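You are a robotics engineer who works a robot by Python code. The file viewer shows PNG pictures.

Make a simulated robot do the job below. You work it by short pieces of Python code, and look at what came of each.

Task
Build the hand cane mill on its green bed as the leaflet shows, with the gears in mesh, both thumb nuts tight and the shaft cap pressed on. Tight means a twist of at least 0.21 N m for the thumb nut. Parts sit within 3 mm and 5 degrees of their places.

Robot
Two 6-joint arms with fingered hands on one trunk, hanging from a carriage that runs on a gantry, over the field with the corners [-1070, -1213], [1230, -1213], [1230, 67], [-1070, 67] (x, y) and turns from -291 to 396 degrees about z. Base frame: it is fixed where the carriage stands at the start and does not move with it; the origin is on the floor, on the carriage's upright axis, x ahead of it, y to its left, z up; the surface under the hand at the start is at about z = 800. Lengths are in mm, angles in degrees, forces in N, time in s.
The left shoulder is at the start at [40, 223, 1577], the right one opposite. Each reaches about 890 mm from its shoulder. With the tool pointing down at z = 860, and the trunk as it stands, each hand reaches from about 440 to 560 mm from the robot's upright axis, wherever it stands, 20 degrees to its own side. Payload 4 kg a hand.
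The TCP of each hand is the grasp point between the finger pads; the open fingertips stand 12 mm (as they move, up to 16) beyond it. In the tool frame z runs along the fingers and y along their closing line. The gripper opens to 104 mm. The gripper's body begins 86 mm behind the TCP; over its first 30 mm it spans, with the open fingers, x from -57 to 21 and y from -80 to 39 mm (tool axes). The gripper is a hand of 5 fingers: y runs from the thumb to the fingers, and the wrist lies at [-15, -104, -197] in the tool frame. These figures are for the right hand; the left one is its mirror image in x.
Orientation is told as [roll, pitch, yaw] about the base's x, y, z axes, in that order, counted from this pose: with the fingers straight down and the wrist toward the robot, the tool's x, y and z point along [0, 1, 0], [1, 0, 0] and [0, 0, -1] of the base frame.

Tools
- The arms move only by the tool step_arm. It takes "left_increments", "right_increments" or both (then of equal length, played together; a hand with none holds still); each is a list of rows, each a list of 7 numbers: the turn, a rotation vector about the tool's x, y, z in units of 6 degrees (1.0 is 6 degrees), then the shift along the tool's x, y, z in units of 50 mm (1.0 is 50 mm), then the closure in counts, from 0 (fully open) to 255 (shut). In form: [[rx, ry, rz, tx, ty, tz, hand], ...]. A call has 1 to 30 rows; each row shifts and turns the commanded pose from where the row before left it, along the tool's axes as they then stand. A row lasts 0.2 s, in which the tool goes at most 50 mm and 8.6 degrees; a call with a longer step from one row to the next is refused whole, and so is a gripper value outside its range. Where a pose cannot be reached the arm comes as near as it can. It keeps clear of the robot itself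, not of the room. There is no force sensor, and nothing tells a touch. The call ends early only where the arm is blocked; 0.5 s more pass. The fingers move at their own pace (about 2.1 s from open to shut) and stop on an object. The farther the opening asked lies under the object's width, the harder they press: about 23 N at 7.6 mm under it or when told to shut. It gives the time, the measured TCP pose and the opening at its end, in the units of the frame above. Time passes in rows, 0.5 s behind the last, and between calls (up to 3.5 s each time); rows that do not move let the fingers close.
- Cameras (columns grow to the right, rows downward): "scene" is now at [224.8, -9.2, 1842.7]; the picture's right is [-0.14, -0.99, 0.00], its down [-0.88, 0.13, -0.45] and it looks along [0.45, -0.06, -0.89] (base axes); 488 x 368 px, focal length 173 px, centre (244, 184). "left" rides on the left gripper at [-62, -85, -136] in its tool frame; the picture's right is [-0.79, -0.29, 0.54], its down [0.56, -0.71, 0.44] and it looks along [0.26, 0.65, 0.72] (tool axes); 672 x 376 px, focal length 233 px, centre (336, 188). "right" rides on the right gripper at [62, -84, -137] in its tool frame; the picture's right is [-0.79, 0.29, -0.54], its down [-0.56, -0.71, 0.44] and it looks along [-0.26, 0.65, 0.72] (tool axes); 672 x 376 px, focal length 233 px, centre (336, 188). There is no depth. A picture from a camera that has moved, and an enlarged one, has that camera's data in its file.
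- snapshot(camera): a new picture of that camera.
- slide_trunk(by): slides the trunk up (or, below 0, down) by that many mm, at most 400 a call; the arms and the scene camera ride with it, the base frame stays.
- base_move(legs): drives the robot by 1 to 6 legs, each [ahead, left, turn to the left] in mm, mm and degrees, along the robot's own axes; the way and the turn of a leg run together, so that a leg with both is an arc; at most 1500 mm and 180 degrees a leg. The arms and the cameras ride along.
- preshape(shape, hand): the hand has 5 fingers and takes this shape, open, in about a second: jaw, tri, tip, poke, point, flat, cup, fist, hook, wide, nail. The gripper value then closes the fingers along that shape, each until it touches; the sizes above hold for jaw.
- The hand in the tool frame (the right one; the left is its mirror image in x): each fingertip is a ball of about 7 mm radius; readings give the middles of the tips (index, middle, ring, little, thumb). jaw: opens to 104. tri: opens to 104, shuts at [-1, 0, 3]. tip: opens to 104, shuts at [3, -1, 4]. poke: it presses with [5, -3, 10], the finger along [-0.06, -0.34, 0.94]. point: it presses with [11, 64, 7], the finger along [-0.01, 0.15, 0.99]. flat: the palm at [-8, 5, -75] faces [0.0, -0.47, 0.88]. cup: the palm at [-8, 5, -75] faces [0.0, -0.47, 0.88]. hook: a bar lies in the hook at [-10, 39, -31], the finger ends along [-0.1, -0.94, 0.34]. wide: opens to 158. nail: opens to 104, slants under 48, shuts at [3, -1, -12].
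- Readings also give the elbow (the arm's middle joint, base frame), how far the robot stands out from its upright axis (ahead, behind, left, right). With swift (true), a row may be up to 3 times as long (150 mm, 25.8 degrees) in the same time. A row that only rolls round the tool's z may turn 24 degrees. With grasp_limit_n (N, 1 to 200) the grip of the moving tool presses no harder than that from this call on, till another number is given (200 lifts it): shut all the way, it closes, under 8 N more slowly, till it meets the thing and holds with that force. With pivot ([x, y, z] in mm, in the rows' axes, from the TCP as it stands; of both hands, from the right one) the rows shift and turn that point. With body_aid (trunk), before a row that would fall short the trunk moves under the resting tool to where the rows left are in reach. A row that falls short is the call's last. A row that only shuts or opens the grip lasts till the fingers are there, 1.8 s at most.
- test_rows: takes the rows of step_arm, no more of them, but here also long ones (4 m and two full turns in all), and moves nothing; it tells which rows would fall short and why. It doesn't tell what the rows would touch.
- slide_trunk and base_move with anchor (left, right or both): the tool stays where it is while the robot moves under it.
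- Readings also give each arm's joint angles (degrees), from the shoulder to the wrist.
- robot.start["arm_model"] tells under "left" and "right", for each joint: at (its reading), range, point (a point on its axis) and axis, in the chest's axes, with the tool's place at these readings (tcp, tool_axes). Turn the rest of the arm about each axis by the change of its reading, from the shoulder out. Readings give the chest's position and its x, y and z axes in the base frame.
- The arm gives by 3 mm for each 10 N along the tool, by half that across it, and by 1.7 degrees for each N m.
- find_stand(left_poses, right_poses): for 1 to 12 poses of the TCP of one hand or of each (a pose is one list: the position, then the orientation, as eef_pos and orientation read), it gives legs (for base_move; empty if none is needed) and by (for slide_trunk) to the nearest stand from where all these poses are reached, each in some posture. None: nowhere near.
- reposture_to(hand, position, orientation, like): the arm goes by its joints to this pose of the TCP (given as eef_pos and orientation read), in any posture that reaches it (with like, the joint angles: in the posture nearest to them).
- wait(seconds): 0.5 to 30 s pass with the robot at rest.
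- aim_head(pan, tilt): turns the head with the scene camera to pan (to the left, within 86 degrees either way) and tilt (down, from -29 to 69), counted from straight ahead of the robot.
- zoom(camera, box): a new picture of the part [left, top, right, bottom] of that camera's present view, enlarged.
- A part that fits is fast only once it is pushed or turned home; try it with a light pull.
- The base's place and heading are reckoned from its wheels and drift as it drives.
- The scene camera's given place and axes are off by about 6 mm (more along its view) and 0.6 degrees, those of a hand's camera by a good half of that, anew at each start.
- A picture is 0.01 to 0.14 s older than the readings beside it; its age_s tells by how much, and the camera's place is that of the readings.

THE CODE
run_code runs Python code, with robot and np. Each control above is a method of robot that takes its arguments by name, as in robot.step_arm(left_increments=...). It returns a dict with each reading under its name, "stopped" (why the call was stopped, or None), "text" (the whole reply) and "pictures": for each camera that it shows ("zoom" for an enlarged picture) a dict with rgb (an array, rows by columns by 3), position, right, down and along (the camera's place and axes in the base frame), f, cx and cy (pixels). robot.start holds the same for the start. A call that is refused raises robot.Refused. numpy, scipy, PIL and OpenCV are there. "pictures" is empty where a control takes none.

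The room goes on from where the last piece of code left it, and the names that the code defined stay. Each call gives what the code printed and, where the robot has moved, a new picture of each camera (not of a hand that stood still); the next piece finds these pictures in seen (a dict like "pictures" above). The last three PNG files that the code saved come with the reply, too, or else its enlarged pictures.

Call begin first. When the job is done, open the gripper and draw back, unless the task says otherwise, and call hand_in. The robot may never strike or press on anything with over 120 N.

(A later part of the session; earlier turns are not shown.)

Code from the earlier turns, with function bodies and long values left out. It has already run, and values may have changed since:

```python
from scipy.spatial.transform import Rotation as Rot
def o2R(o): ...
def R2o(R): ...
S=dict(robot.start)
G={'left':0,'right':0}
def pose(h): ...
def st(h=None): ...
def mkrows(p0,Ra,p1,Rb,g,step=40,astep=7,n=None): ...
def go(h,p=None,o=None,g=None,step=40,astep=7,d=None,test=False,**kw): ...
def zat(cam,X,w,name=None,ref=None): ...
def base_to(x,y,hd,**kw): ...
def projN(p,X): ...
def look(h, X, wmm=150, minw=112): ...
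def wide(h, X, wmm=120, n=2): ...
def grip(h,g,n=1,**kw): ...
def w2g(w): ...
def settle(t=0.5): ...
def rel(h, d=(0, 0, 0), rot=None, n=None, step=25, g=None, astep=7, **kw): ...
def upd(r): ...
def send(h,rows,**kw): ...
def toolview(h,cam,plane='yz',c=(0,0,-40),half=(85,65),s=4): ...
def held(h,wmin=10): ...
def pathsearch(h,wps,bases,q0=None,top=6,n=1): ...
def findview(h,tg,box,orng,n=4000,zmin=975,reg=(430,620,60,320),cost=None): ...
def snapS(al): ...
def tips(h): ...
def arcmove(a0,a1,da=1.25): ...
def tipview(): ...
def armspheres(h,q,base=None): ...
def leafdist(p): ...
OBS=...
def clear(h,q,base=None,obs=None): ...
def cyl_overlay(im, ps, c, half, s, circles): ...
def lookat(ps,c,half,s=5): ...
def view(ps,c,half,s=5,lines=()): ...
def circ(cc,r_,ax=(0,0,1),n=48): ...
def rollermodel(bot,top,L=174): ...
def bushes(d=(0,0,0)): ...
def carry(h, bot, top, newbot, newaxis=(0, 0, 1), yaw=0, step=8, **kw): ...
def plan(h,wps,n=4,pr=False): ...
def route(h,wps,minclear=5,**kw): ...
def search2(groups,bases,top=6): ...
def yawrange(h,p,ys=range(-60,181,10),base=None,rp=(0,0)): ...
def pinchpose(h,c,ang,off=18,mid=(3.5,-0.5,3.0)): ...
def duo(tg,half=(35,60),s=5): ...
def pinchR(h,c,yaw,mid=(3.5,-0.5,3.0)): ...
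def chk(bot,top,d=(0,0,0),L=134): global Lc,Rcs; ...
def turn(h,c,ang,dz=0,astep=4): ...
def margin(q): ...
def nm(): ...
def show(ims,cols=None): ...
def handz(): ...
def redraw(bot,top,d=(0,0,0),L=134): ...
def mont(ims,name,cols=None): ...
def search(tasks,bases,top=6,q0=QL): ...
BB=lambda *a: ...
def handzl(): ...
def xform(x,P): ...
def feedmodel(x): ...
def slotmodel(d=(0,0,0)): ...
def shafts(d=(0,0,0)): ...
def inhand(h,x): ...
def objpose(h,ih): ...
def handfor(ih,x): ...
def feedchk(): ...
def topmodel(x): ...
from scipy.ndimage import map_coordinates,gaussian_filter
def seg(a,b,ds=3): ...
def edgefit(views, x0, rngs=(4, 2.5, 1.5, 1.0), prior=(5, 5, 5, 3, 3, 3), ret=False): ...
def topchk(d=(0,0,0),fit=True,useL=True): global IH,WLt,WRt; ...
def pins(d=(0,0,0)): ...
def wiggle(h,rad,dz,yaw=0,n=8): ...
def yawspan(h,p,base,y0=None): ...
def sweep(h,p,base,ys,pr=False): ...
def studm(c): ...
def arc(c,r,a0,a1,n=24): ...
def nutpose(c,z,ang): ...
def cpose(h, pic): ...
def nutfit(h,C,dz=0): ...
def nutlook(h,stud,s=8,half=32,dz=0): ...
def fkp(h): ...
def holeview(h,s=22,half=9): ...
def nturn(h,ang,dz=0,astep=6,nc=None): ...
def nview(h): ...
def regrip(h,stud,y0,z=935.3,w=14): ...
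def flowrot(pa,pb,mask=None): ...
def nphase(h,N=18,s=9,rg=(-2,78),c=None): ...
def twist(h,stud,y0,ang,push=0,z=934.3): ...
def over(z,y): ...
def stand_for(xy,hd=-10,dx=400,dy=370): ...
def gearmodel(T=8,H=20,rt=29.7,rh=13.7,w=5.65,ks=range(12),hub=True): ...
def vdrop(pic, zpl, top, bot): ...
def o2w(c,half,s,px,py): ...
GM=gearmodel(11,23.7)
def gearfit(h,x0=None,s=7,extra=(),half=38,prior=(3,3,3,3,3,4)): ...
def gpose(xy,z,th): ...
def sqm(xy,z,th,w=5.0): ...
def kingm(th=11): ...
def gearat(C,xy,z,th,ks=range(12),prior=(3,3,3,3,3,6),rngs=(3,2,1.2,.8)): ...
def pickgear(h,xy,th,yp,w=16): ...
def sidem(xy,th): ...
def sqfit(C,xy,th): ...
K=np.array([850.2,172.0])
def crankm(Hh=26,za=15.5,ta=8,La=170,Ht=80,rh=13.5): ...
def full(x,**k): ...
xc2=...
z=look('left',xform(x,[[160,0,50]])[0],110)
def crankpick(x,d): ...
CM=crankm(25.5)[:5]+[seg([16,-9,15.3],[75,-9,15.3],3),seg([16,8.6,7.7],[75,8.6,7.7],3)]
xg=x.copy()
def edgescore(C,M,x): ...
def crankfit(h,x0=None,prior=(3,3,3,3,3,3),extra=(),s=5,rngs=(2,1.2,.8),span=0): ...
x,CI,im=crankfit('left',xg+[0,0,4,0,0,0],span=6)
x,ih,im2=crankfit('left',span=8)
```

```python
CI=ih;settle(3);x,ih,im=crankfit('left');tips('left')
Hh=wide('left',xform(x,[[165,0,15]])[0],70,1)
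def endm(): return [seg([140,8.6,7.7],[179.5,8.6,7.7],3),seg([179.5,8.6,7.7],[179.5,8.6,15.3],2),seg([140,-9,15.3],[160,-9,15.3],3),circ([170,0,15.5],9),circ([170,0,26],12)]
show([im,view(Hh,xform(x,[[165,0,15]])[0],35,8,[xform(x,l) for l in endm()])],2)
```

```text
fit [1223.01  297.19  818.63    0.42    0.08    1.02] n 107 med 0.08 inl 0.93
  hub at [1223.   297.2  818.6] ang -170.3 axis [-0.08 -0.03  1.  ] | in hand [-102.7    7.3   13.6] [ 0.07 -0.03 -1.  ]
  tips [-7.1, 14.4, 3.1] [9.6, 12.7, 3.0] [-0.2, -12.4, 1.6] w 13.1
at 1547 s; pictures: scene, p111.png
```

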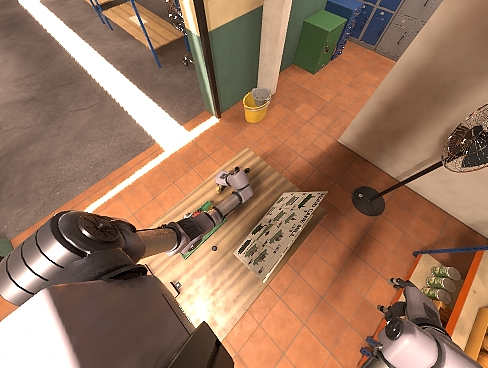

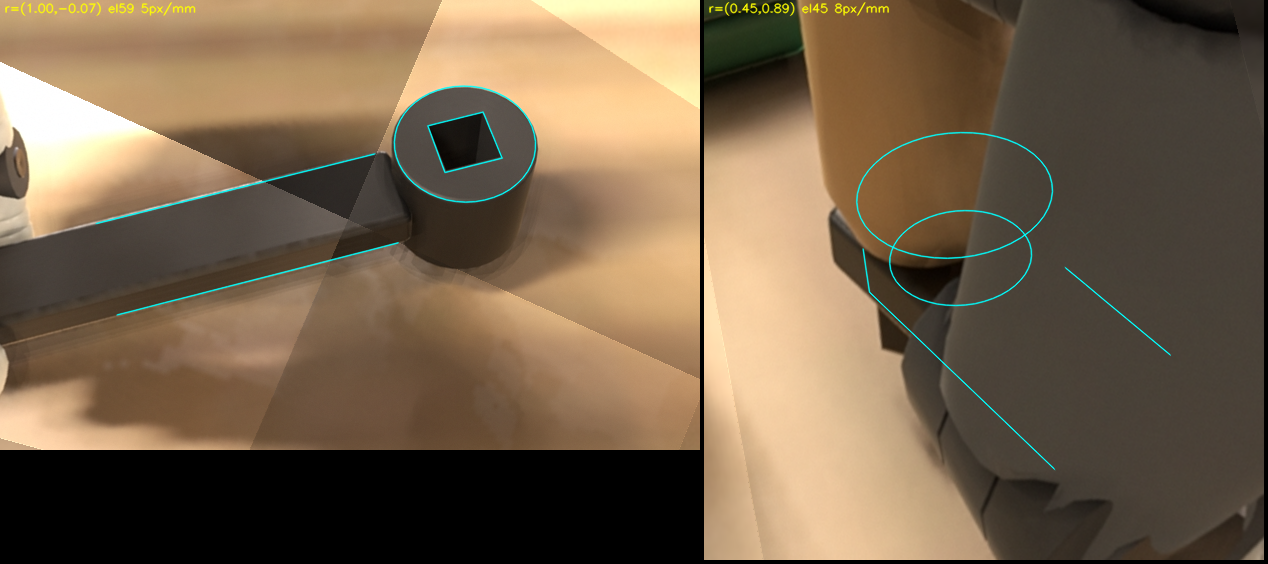

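```python
rel('left',(0,0,-15),step=5);settle();grip('left',w2g(40),3);settle();st('left')
x,ih,im=crankfit('left',np.array([1223,297,799.8,0,0,189.8]),prior=(3,3,.5,.3,.3,3),span=3)
def ang(x): R=Rot.from_rotvec(np.radians(x[3:])).as_matrix();return np.degrees(np.arctan2(R[1,0],R[0,0]))%360
xg=np.r_[x[:2],800,0,0,ang(x)]
def crankpick(x,d,w,z=14.6):
    R_=o2R([0,0,x[5]-90]);gp=xform(np.r_[x[:2],800,0,0,x[5]],[[d,0,z]])[0]
    go('left',gp,R_,step=6);settle();go('left',gp,R_);settle();st('left')
    grip('left',w2g(26),1);grip('left',w2g(18),2);grip('left',w2g(w),3);settle();tips('left');st('left')
crankpick(xg,101,12)
x,CI,im=crankfit('left',xg,span=3)
rel('left',(0,0,15),step=3);settle();st('left')
x,CI,im2=crankfit('left',span=5);settle(3);x,CI,im3=crankfit('left',span=2);tips('left');show([im,im2,im3],2)
```

```text
left [1124.0, 275.8, 816.5] [-0.3, 0.1, 98.2] w 38.6 j [11.3, 2.8, 0.0, 59.0, -34.5, -78.3, 107.6]
  search [[18.2, 1.9, -2.0], [18.0, 0.5, 1.0], [17.7, 1.9, -1.0]]
fit [1222.3   294.33  801.33   -0.18    0.33    1.39] n 108 med 0.11 inl 0.96
  hub at [1222.3  294.3  801.3] ang -170.7 axis [-0.03 -0.    1.  ] | in hand [-101.     3.9   16. ] [ 0.03 -0.   -1.  ]
left [1123.6, 278.7, 815.5] [0.2, 0.3, 99.4] w 38.6 j [12.0, 3.1, 0.0, 57.9, -34.0, -78.8, 108.5]
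  tips [-6.5, 13.5, 4.6] [10.7, 14.3, 3.8] [0.5, -15.2, 2.2] w 15.0
left [1123.5, 280.2, 815.1] [0.2, 0.3, 99.4] w 15.0 j [12.0, 3.1, 0.0, 57.9, -34.0, -78.9, 108.5]
  search [[20.6, -3.0, 1.0], [19.4, -2.3, 0.0], [18.0, -1.6, -1.0]]
fit [1221.59  299.19  799.55    0.98   -1.59   -1.87] n 108 med 0.07 inl 0.97
  hub at [1221.6  299.2  799.6] ang -169.6 axis [-0.01 -0.01  1.  ] | in hand [-102.     3.8   15.3] [ 0.02 -0.02 -1.  ]
left [1124.0, 280.2, 830.3] [0.2, 0.3, 99.4] w 14.1 j [11.1, 3.2, 0.0, 62.2, -33.5, -81.6, 106.5]
  search [[15.2, -5.0, -5.0], [14.6, -5.0, -5.0], [13.5, -5.0, -5.0]]
fit [1222.73  303.95  832.19    0.46   -6.     -3.26] n 107 med 0.05 inl 0.92
  hub at [1222.7  303.9  832.2] ang -167.6 axis [-0.2  -0.03  0.98] | in hand [-102.9    8.4   -0.9] [ 0.2  -0.01 -0.98]
  search [[6.4, -2.0, 2.0], [6.4, -2.0, 2.0], [6.4, -1.3, 1.0]]
fit [1221.22  307.93  828.99    2.04   -0.34   -1.52] n 44 med 0.2 inl 0.8
  hub at [1221.2  307.9  829. ] ang -167.6 axis [-0.17 -0.07  0.98] | in hand [-100.6   12.     1.7] [ 0.18 -0.04 -0.98]
  tips [-6.5, 13.3, 3.6] [9.5, 12.9, 5.0] [0.0, -14.1, 2.9] w 11.7
at 1562 s; pictures: scene, left, p112.png
```

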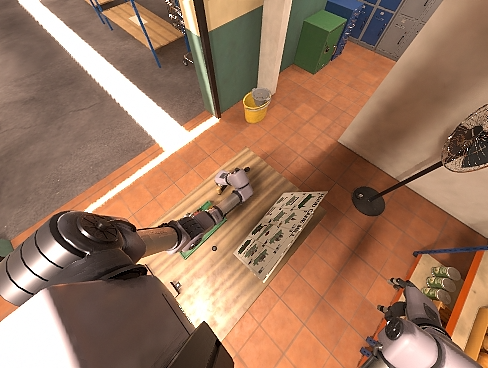

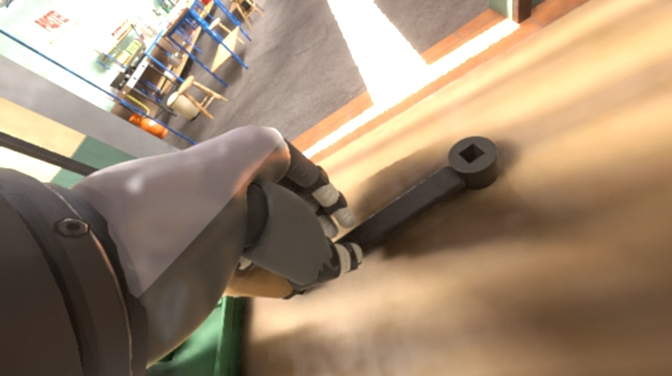

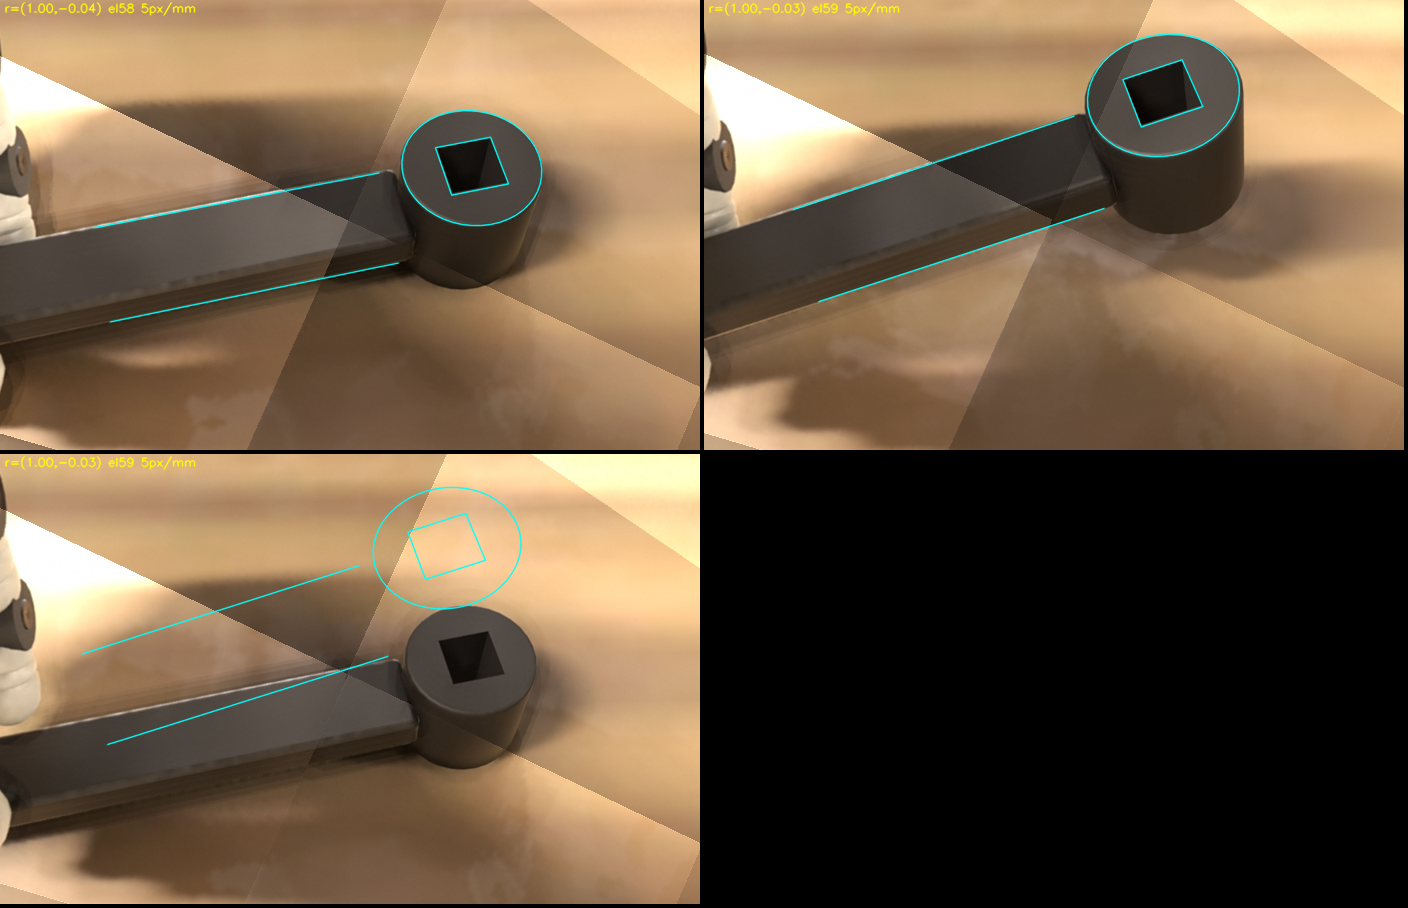

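```python
grip('left',w2g(40),3);settle()
x,ih,im=crankfit('left',np.array([1222,298,800,0,0,190.5]),prior=(3,3,.5,.3,.3,3),span=3)
show([im],1)
```

```text
search [[21.4, -0.2, -1.0], [18.2, -0.9, 0.0], [18.0, 0.5, -2.0]]
fit [1224.52  299.32  800.79   -0.19    0.06   -0.27] n 108 med 0.09 inl 0.93
  hub at [1224.5  299.3  800.8] ang -169.6 axis [-0.02  0.    1.  ] | in hand [-102.6    3.    29.9] [ 0.02 -0.   -1.  ]
at 1564 s; pictures: scene, left, p113.png
```

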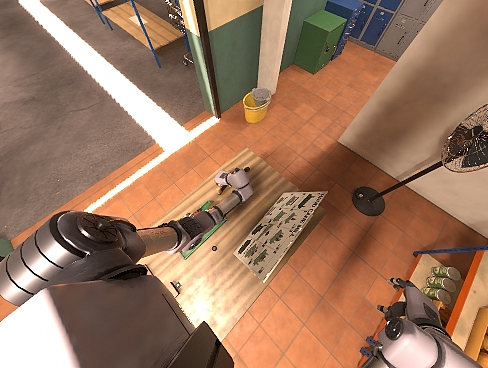

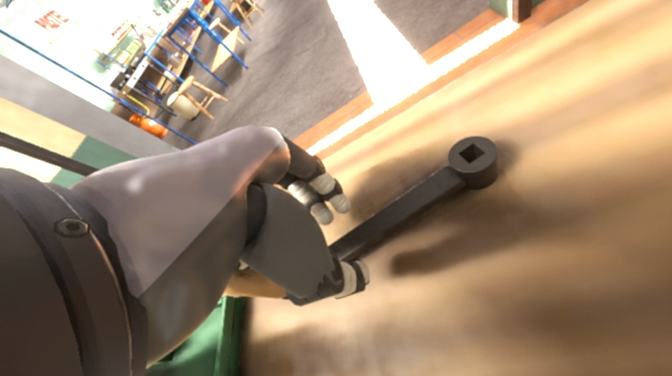

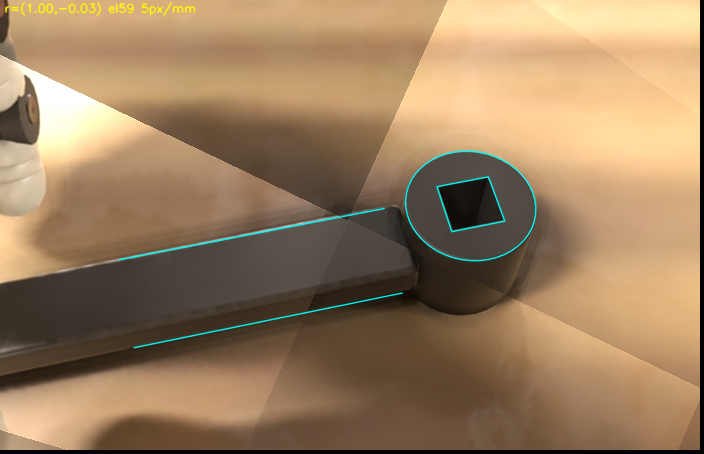

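```python
xg=np.array([1223.6,299.2,800,0,0,190.4])
R_=o2R([0,0,190.4-90-3.5]);gp=xform(xg,[[101.5,0,14.0]])[0]
go('left',gp,R_,step=5);settle();go('left',gp,R_);settle();st('left')
grip('left',w2g(26),1);grip('left',w2g(18),2);grip('left',255,3);settle();tips('left');st('left')
x,CI,im=crankfit('left',xg,span=3)
rel('left',(0,0,15),step=3);settle();st('left')
x,CI,im2=crankfit('left',span=5);settle(3);x,CI,im3=crankfit('left',span=2);settle(3);x,CI,im4=crankfit('left',span=2);tips('left');show([im,im2,im3,im4],2)
```

```text
left [1123.8, 281.7, 814.0] [0.1, 0.0, 96.9] w 38.4 j [11.1, 3.3, 0.0, 58.8, -34.4, -77.4, 106.6]
  tips [-6.1, 14.2, 4.0] [10.2, 12.9, 3.5] [0.2, -12.9, 3.0] w 11.0
left [1123.1, 281.5, 812.8] [0.0, 0.0, 96.9] w 11.0 j [11.1, 3.3, 0.0, 58.7, -34.5, -77.3, 106.7]
  search [[21.1, -0.9, 0.0], [20.5, 0.5, -2.0], [20.1, -1.6, 1.0]]
fit [1224.54  301.23  799.47    0.58   -0.46   -0.34] n 107 med 0.08 inl 0.97
  hub at [1224.5  301.2  799.5] ang -169.0 axis [-0.01 -0.01  1.  ] | in hand [-103.3    9.6   14.9] [ 0.01 -0.01 -1.  ]
left [1123.5, 281.0, 829.1] [0.0, 0.0, 96.9] w 10.9 j [10.2, 3.5, 0.0, 62.9, -33.9, -79.9, 104.8]
  search [[22.2, -0.8, 0.0], [22.1, -0.1, -1.0], [21.7, 0.6, -2.0]]
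fit [1225.01  304.93  817.03    0.85   -2.54   -2.01] n 108 med 0.07 inl 0.93
  hub at [1225.   304.9  817. ] ang -170.2 axis [-0.05 -0.03  1.  ] | in hand [-104.5   10.    13.7] [ 0.06 -0.02 -1.  ]
  search [[23.3, -0.6, 0.0], [22.2, -1.3, 1.0], [22.0, 0.1, -1.0]]
fit [1224.96  305.62  816.9     0.16    0.16   -0.1 ] n 108 med 0.08 inl 0.93
  hub at [1225.   305.6  816.9] ang -169.7 axis [-0.05 -0.03  1.  ] | in hand [-104.5   10.8   13.9] [ 0.05 -0.02 -1.  ]
  search [[24.4, 0.1, 0.0], [23.3, 1.5, -2.0], [22.9, -0.6, 1.0]]
fit [1225.01  305.71  816.79    0.03   -0.01    0.1 ] n 108 med 0.08 inl 0.91
  hub at [1225.   305.7  816.8] ang -169.7 axis [-0.05 -0.03  1.  ] | in hand [-104.6   10.8   14. ] [ 0.05 -0.02 -1.  ]
  tips [-6.1, 14.2, 4.0] [10.2, 12.9, 3.5] [0.2, -12.9, 3.0] w 10.5
at 1579 s; pictures: scene, left, p114.png
```

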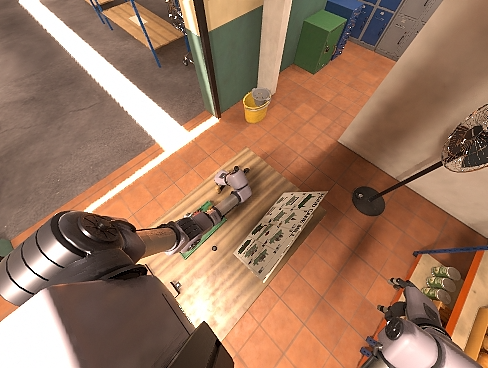

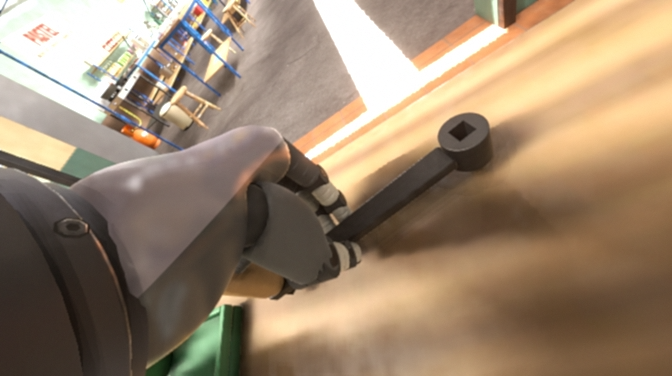

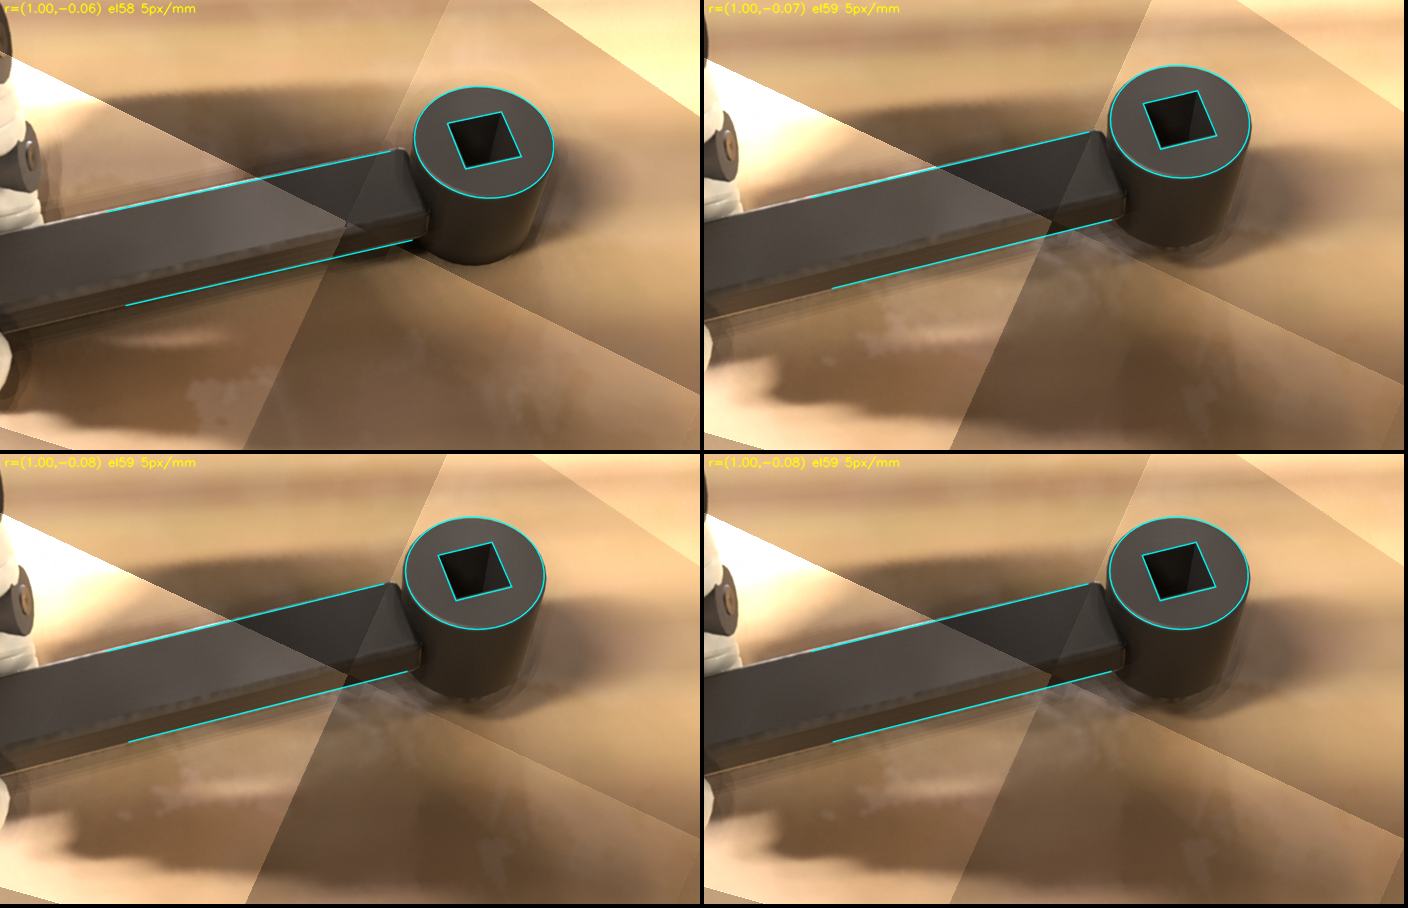

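```python
OBS.pop('crank',None)
def crpose(xy,z,th):
    Ro=Rot.from_euler('z',th,degrees=True).as_matrix();R=Ro@CI[1].T;return np.r_[xy,z]-R@CI[0],R
def pinchat(xy,z,th):
    p,R=crpose([0,0],0,th);return np.r_[xy,z],R
wps=[pinchat([1135,270],845,175),pinchat([1150,260],850,130),pinchat([1150,260],850,70),pinchat([1150,255],850,11)]
plan('left',wps);print([R2o(R).round() for p,R in wps])
route('left',wps,step=12,astep=4);held('left',9);st('left');tips('left')
x,CI,im=crankfit('left',span=3);show([im],1)
```

```text
err 0.0 margin 14.1 [  9.   3.   0.  69. -34. -77.  88.] clear (16, 'king') end [ 18.  24.   0.  63.  59. -83. -98.]
[array([ 3.,  1., 82.]), array([ 3.,  1., 37.]), array([  3.,   1., -23.]), array([  3.,   1., -82.])]
left [1150.4, 255.3, 849.8] [2.7, 1.3, -82.3] w 10.6 j [18.0, 24.3, 0.0, 62.8, 59.3, -83.8, -97.9]
  tips [-6.1, 14.2, 4.0] [10.2, 12.9, 3.5] [0.9, -14.2, 2.1] w 10.6
  search [[24.6, 0.5, -1.0], [23.8, 1.9, -3.0], [23.7, -0.2, 0.0]]
fit [1049.34  231.47  834.87    0.28   -1.76    1.41] n 107 med 0.05 inl 0.97
  hub at [1049.3  231.5  834.9] ang 11.8 axis [-0.01 -0.    1.  ] | in hand [-104.1    9.7   11.8] [ 0.04 -0.02 -1.  ]
at 1591 s; pictures: scene, left, p115.png
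```

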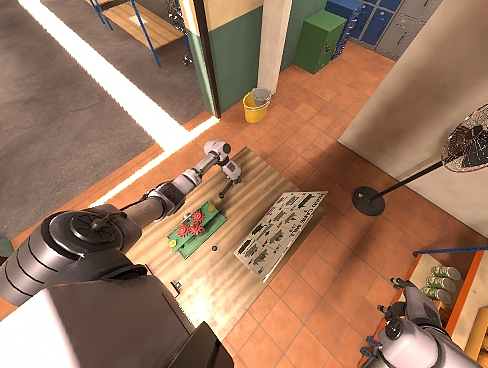

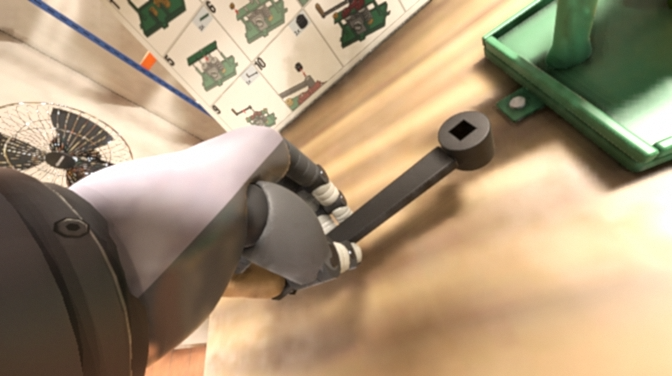

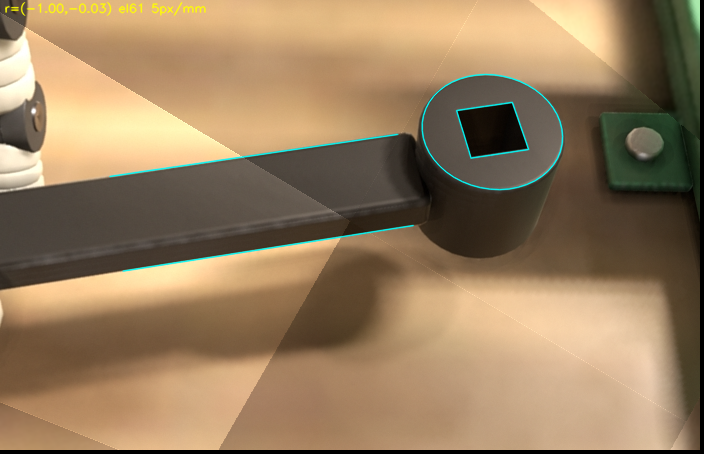

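```python
route('left',[pinchat([1150,250],950,11)],step=15);held('left',9)
upd(robot.slide_trunk(by=75));held('left',9)
base_to(545,-130,-5);held('left',9);st();tips('left')
x,CI,im=crankfit('left',span=3)
A=wide('left',[*K,950],90,2);xk,L_=gearat([A],K,920.3,13.4,prior=(3,3,.3,.3,.3,4))
M=[seg(a,b,1.2) for m in [sqm([0,0],968,0)] for a,b in zip(m[:-1],m[1:])]+[circ([0,0,987],2.4)]
xs=edgefit([(A,M)],np.array([*xk[:2],0,0,0,11.]),rngs=(2,1.2,.8),prior=(2,2,1,.01,.01,5))
show([im,view(A,[*K,955],40,8,L_+[xform(xs,l) for l in M])],2)
```

```text
left [1035.3, 208.6, 1025.1] [2.3, 1.2, -87.9] w 10.4 j [13.4, 30.9, 0.0, 85.6, 66.0, -93.1, -81.8]
right [975.9, -495.5, 1159.2] [-0.1, 0.0, -4.6] w 69.9 j [2.2, 18.7, 0.0, 126.0, 15.5, -89.6, 10.6]
base [546.8, -129.5, -4.9] chest [547.4, -129.0, 1514.6] t 1596.7
  tips [-6.1, 14.2, 4.0] [10.2, 12.9, 3.5] [0.9, -14.2, 2.1] w 10.4
  search [[22.9, 0.5, 0.0], [22.4, -0.2, 0.0], [22.2, 1.9, -2.0]]
fit [ 929.34  197.45 1009.79    0.37    0.82   -0.22] n 108 med 0.06 inl 0.94
  hub at [ 929.3  197.4 1009.8] ang 5.7 axis [ 0.01 -0.01  1.  ] | in hand [-104.3    8.8   11.2] [ 0.06 -0.01 -1.  ]
fit [850.32 173.25 920.11   0.3   -0.27  13.43] n 160 med 0.09 inl 0.92
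fit [848.94 172.66  -1.67   0.    -0.     7.65] n 67 med 0.13 inl 0.69
at 1597 s; pictures: scene, right, left, p116.png
```

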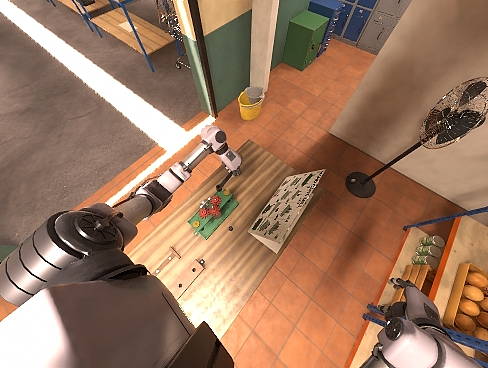

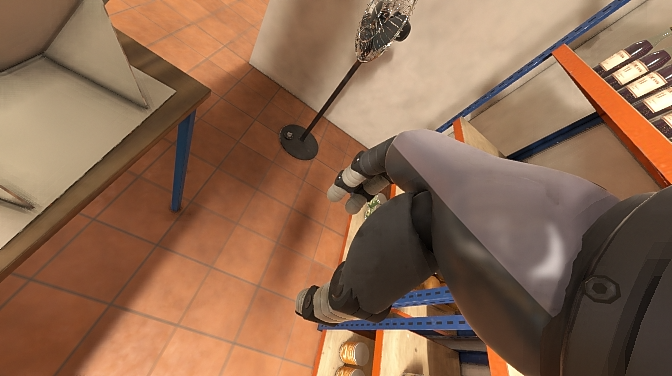

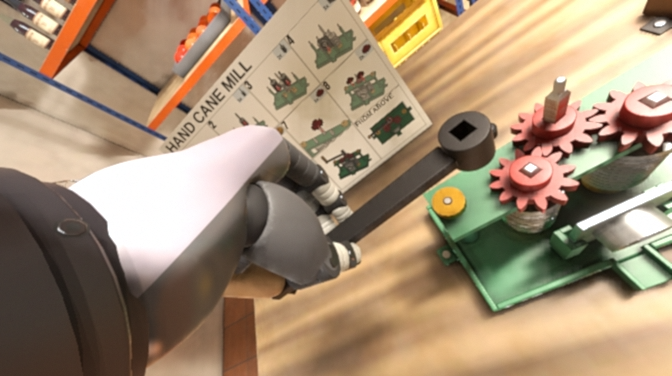

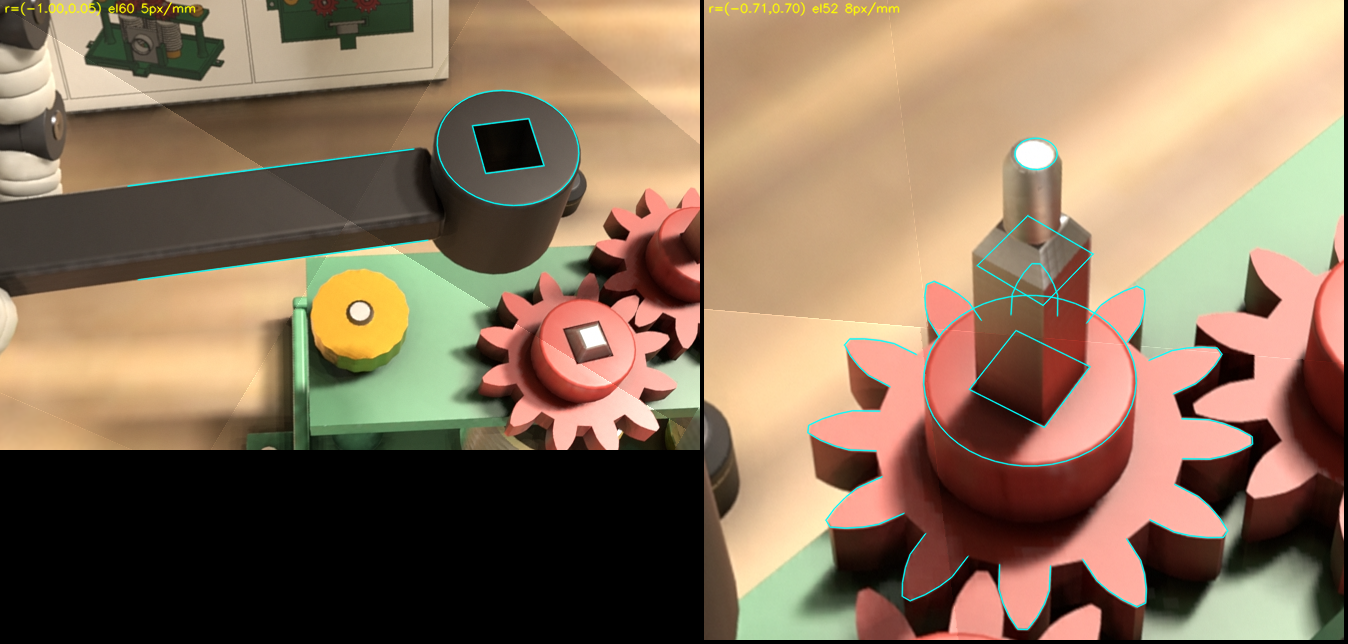

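```python
K=np.array([850.2,172.5])
route('left',[crpose(K,1008,11)],step=15);go('left',*crpose(K,994,11),step=7);settle();st('left')
x,CI,im=crankfit('left',span=2)
def kfit(th=13.4):
    A=wide('left',[*K,945],90,2);return gearat([A],K,920.3,th,prior=(3,3,.3,.3,.3,4))[0],A
xk,A=kfit()
print('hub-king',(x[:3]-np.r_[xk[:2],987]).round(1))
show([view(A,[*K,970],55,7,[xform(xk,l) for l in GM[:12]]+[xform(x,l) for l in CM]+[xform(x,circ([0,0,0],13.5))])],1)
```

```text
left [954.9, 195.9, 1010.6] [3.5, 0.7, -82.5] w 10.4 j [-6.9, 38.2, 0.0, 104.7, 70.9, -78.8, -71.7]
  search [[22.9, -0.6, 0.0], [21.8, 0.1, -1.0], [21.6, 1.5, -2.0]]
fit [850.31 174.27 995.38  -0.39   0.59  -0.67] n 108 med 0.08 inl 0.93
  hub at [850.3 174.3 995.4] ang 10.8 axis [0.   0.01 1.  ] | in hand [-104.3    8.7   10.1] [ 0.07 -0.02 -1.  ]
fit [849.31 173.91 919.91   0.38   0.16  13.42] n 157 med 0.08 inl 0.92
hub-king [1.  0.4 8.4]
at 1600 s; pictures: scene, left, p117.png
```

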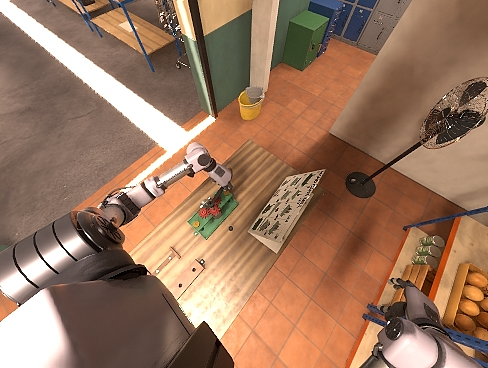

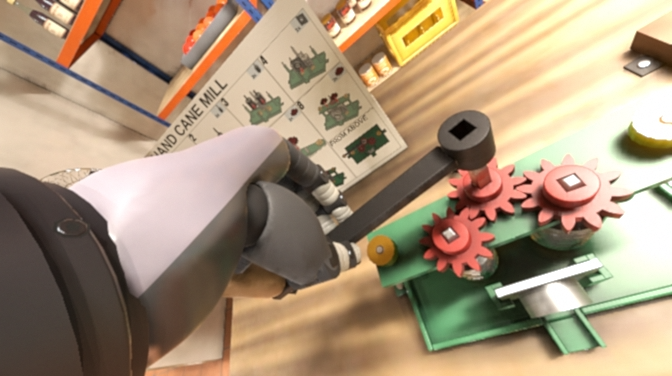

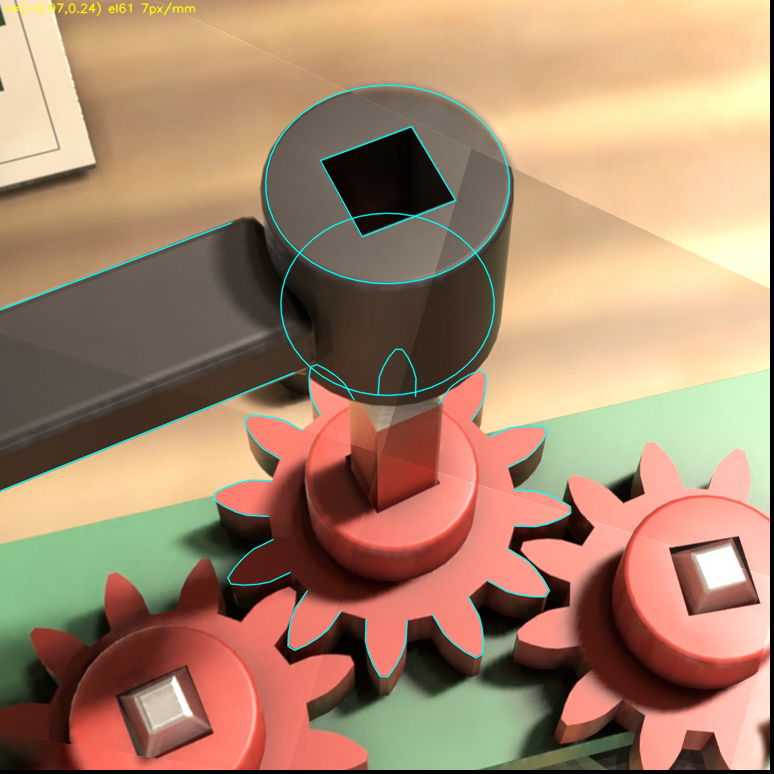

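```python
ims=[]
rel('left',(-0.7,-0.3,0),n=1)
for dz in (13,9,5,5):
    rel('left',(0,0,-dz),step=3);settle();st('left');x,ih,im=crankfit('left',span=2,s=4);ims.append(im)
    if ih[0][2]<CI[0][2]-3: print('caught');break
    CI=ih
show(ims,2)
```

```text
left [952.8, 193.6, 998.3] [3.5, 0.7, -82.5] w 10.3 j [-6.5, 36.5, 0.0, 102.6, 69.7, -78.7, -73.7]
  search [[24.5, -0.6, -1.0], [24.4, -2.0, 1.0], [23.4, -1.3, 0.0]]
fit [851.09 170.27 981.91   0.12  -1.21   0.77] n 108 med 0.08 inl 0.93
  hub at [851.1 170.3 981.9] ang 12.3 axis [-0.    0.01  1.  ] | in hand [-104.3   11.    10.3] [ 0.06 -0.02 -1.  ]
left [953.0, 193.6, 987.4] [3.5, 0.7, -82.5] w 10.3 j [-6.0, 35.1, 0.0, 100.8, 68.7, -78.7, -75.2]
  search [[24.7, 0.1, 0.0], [24.5, 1.5, -2.0], [23.9, 0.8, -1.0]]
fit [851.33 170.38 972.65  -0.18  -0.05   0.16] n 107 med 0.06 inl 0.93
  hub at [851.3 170.4 972.7] ang 12.4 axis [-0.    0.01  1.  ] | in hand [-104.3   11.2   10.3] [ 0.06 -0.03 -1.  ]
left [952.4, 194.5, 981.5] [3.5, 0.7, -82.5] w 10.3 j [-6.0, 34.6, 0.0, 100.0, 68.3, -78.5, -76.0]
  search [[24.5, 1.5, -2.0], [24.3, 0.1, 0.0], [24.2, 0.8, -1.0]]
fit [850.47 169.78 967.75   0.25  -1.96   1.51] n 108 med 0.06 inl 0.94
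  hub at [850.5 169.8 967.8] ang 12.4 axis [-0.    0.01  1.  ] | in hand [-104.2   11.     9.9] [ 0.06 -0.03 -1.  ]
left [951.8, 193.4, 979.1] [3.6, 0.6, -82.4] w 9.8 j [-5.9, 34.2, 0.0, 99.3, 68.1, -78.4, -76.5]
  search [[24.1, 1.5, -2.0], [24.0, 0.1, 0.0], [23.3, 0.8, -1.0]]
fit [849.85 170.19 964.49   0.71  -1.7    1.33] n 108 med 0.07 inl 0.94
  hub at [849.9 170.2 964.5] ang 12.3 axis [0. 0. 1.] | in hand [-104.2   11.     9.8] [ 0.07 -0.01 -1.  ]
at 1607 s; pictures: scene, left, p118.png
```

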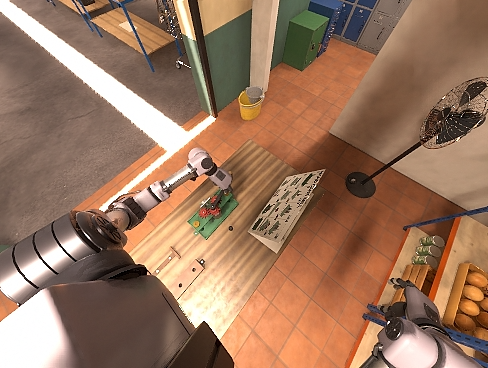

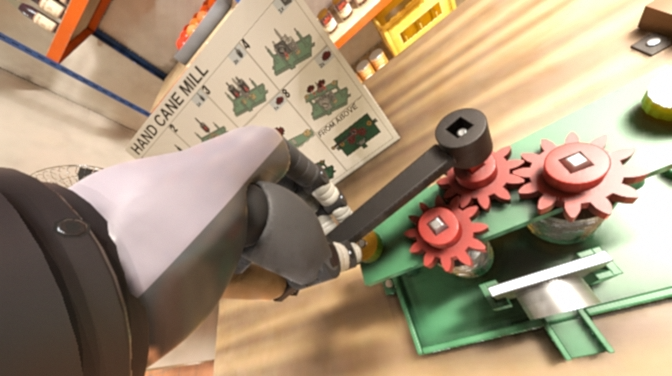

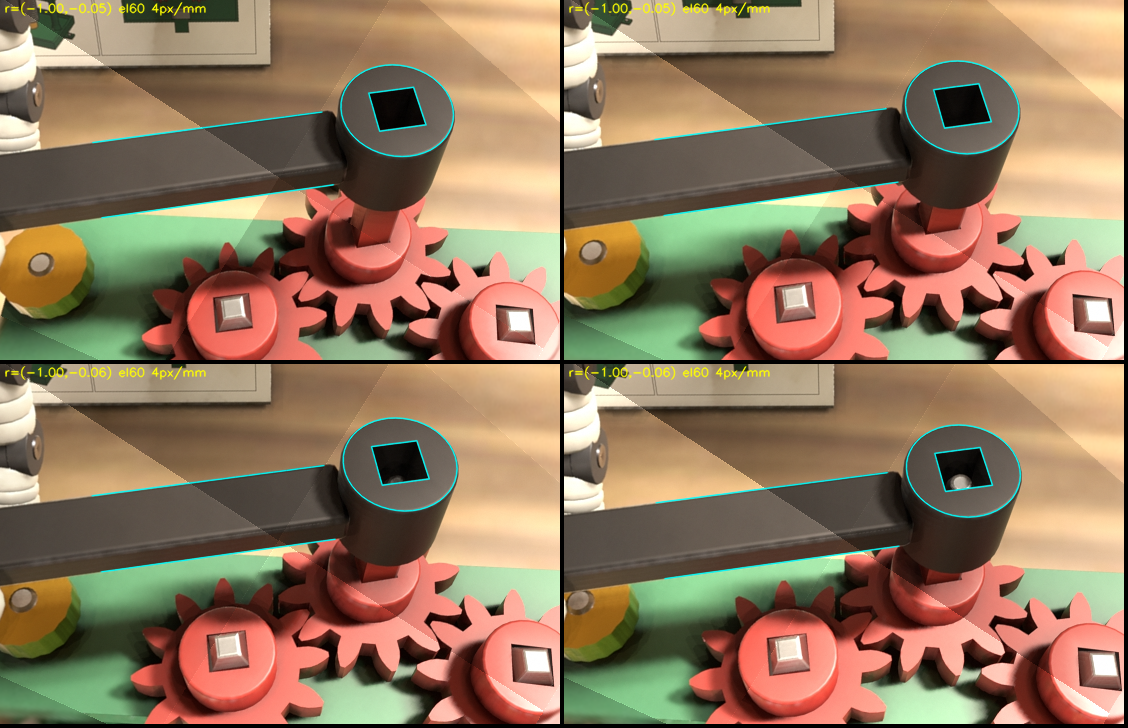

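```python
ims=[]
for dz in (7,7,4,3):
    rel('left',(0,0,-dz),step=3);settle();st('left');x,ih,im=crankfit('left',span=2,s=4);ims.append(im)
    if ih[0][2]<CI[0][2]-2.5: print('caught');break
    CI=ih
show(ims,2)
```

```text
left [952.3, 194.9, 971.7] [3.6, 0.6, -82.4] w 9.2 j [-5.7, 33.5, 0.0, 98.1, 67.6, -78.3, -77.6]
  search [[20.6, -2.0, -2.0], [19.6, -2.0, -2.0], [17.9, -2.0, -2.0]]
fit [849.9  169.3  963.45   0.19   2.08  -1.65] n 107 med 0.08 inl 0.93
  hub at [849.9 169.3 963.5] ang 12.7 axis [0.07 0.   1.  ] | in hand [-104.2   11.6    2.9] [ 0.14 -0.01 -0.99]
caught
at 1609 s; pictures: scene, left, p119.png
```

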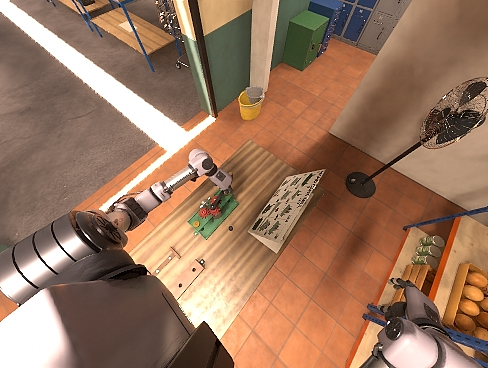

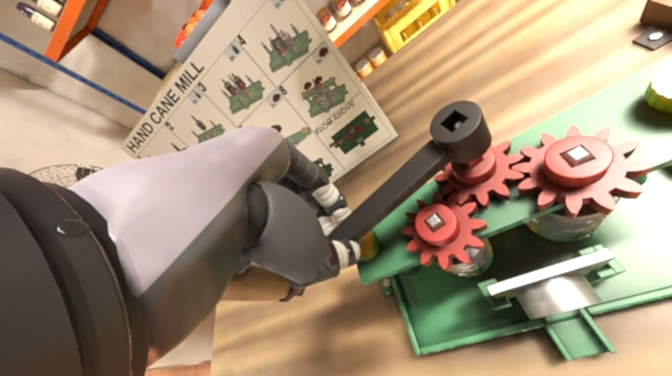

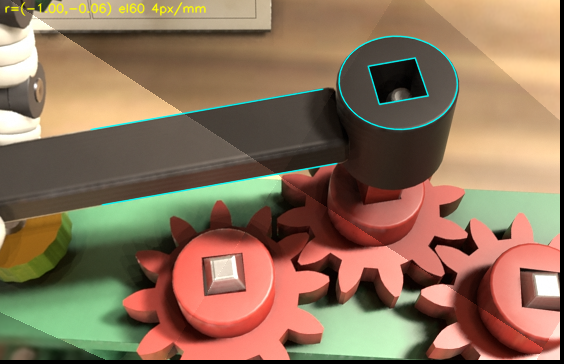

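```python
CI=ih
def dither(h,rad,turns=2,rot=None,dz=0,n=8):
    p,R=pose(h);rows=[];N_=turns*n;pp,RR=p,R
    for k in range(1,N_+2):
        r_=rad*min(1,k/2) if k<=N_ else 0;a=2*np.pi*k/n;f=min(1,k/N_)
        p1=p+[r_*np.cos(a),r_*np.sin(a),dz*f];R1=R if rot is None else Rot.from_rotvec(np.radians(np.array(rot)*f)).as_matrix()@R
        rows+=mkrows(pp,RR,p1,R1,G[h],n=1);pp,RR=p1,R1
    send(h,rows);settle();st(h)
ax=np.array([-np.sin(np.radians(12)),np.cos(np.radians(12)),0])  # turn about -ax takes the hub (at -x) down
dither('left',1.6,2,rot=-ax*1.0,dz=1.5)
x,ih,im=crankfit('left',span=4,s=5);tips('left');show([im],1)
```

```text
left [952.5, 194.6, 973.8] [4.4, 0.8, -82.4] w 7.6 j [-6.3, 33.6, 0.0, 98.8, 67.2, -77.3, -77.6]
  search [[23.2, 0.9, -2.0], [23.0, 1.6, -3.0], [21.5, -0.5, -1.0]]
fit [849.16 168.9  965.8    0.42   0.68  -0.16] n 108 med 0.08 inl 0.93
  hub at [849.2 168.9 965.8] ang 11.8 axis [ 0.11 -0.01  0.99] | in hand [-104.9   11.     0.2] [ 0.18  0.   -0.98]
  tips [-5.8, 11.6, 2.9] [10.0, 11.4, 4.1] [-0.8, -9.3, 2.0] w 7.6
at 1613 s; pictures: scene, p120.png
```

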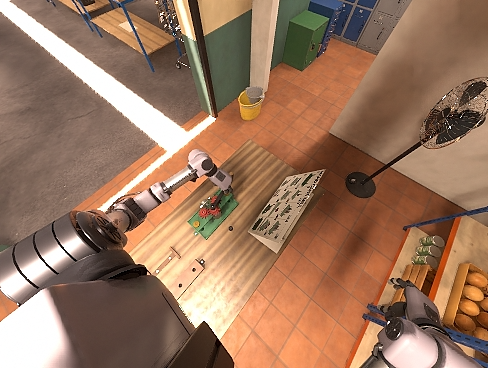

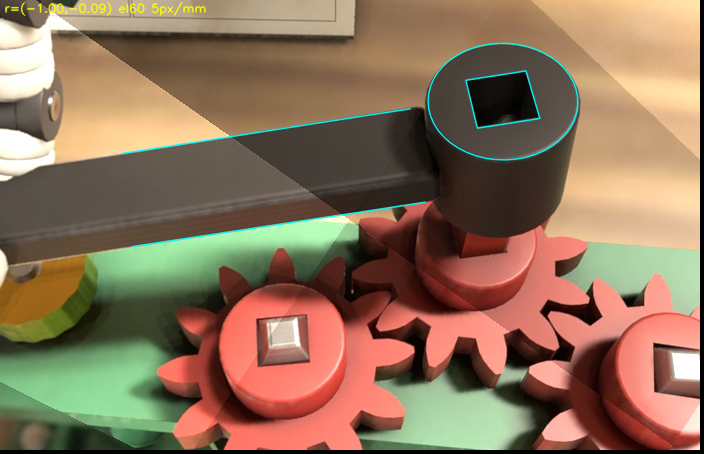

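```python
CI=ih
rel('left',(0,0,-2),n=1);grip('left',w2g(14),2);grip('left',w2g(36),2);settle();st('left')
x,ih,im=crankfit('left',span=5,s=5);show([im],1)
```

```text
left [952.7, 194.4, 971.2] [4.5, 0.8, -82.4] w 37.9 j [-6.4, 33.5, 0.0, 98.6, 67.2, -77.1, -78.0]
  search [[14.4, -1.5, 0.0], [14.1, -2.2, 1.0], [13.0, -0.8, -1.0]]
fit [849.2  172.96 967.89   3.27   5.56  -6.88] n 87 med 0.09 inl 0.86
  hub at [849.2 173.  967.9] ang 7.1 axis [ 0.2  -0.07  0.98] | in hand [-103.1    7.7   -4.6] [ 0.26  0.09 -0.96]
at 1616 s; pictures: scene, left, p121.png
```

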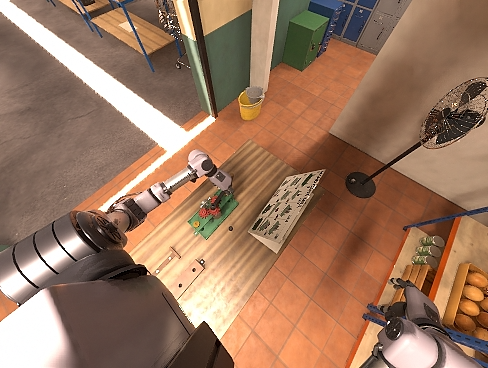

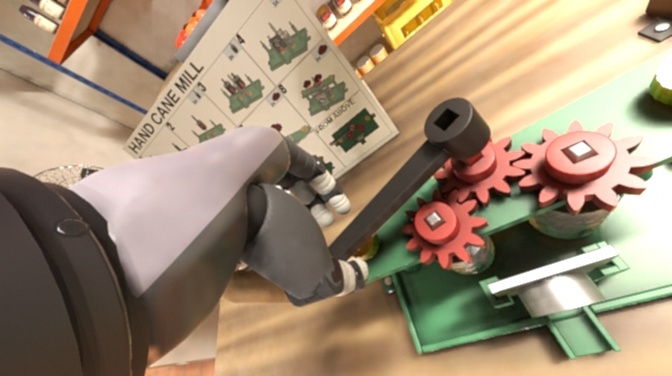

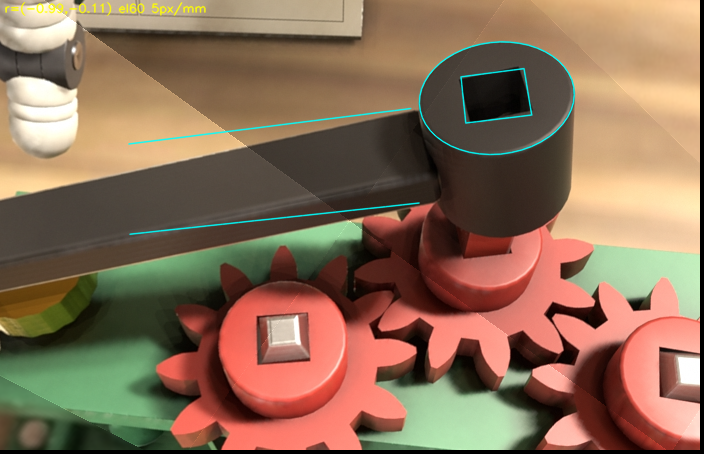

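```python
rel('left',(-8,0,45),step=10);rel('left',(-15,20,25),step=15);settle();st('left')
A=wide('left',[900,182,965],170,3)
wps=[([930,290,1040],[0,0,-90]),([960,300,980],[0,0,-95])];plan('left',wps);route('left',wps)
B=wide('left',[900,182,965],170,3)
show([view(A,[920,185,970],(120,60),6),view(B,[920,185,970],(120,70),6)],1)
```

```text
left [929.7, 215.5, 1041.2] [4.5, 0.8, -82.4] w 37.6 j [-15.4, 51.0, 0.0, 112.1, 79.6, -68.9, -68.2]
err 0.0 margin 17.6 [   7.   41.    0.   75.   77.  -92. -100.] clear (100, 'gears') end [   7.   41.    0.   75.   77.  -92. -100.]
at 1621 s; pictures: scene, left, p122.png
```

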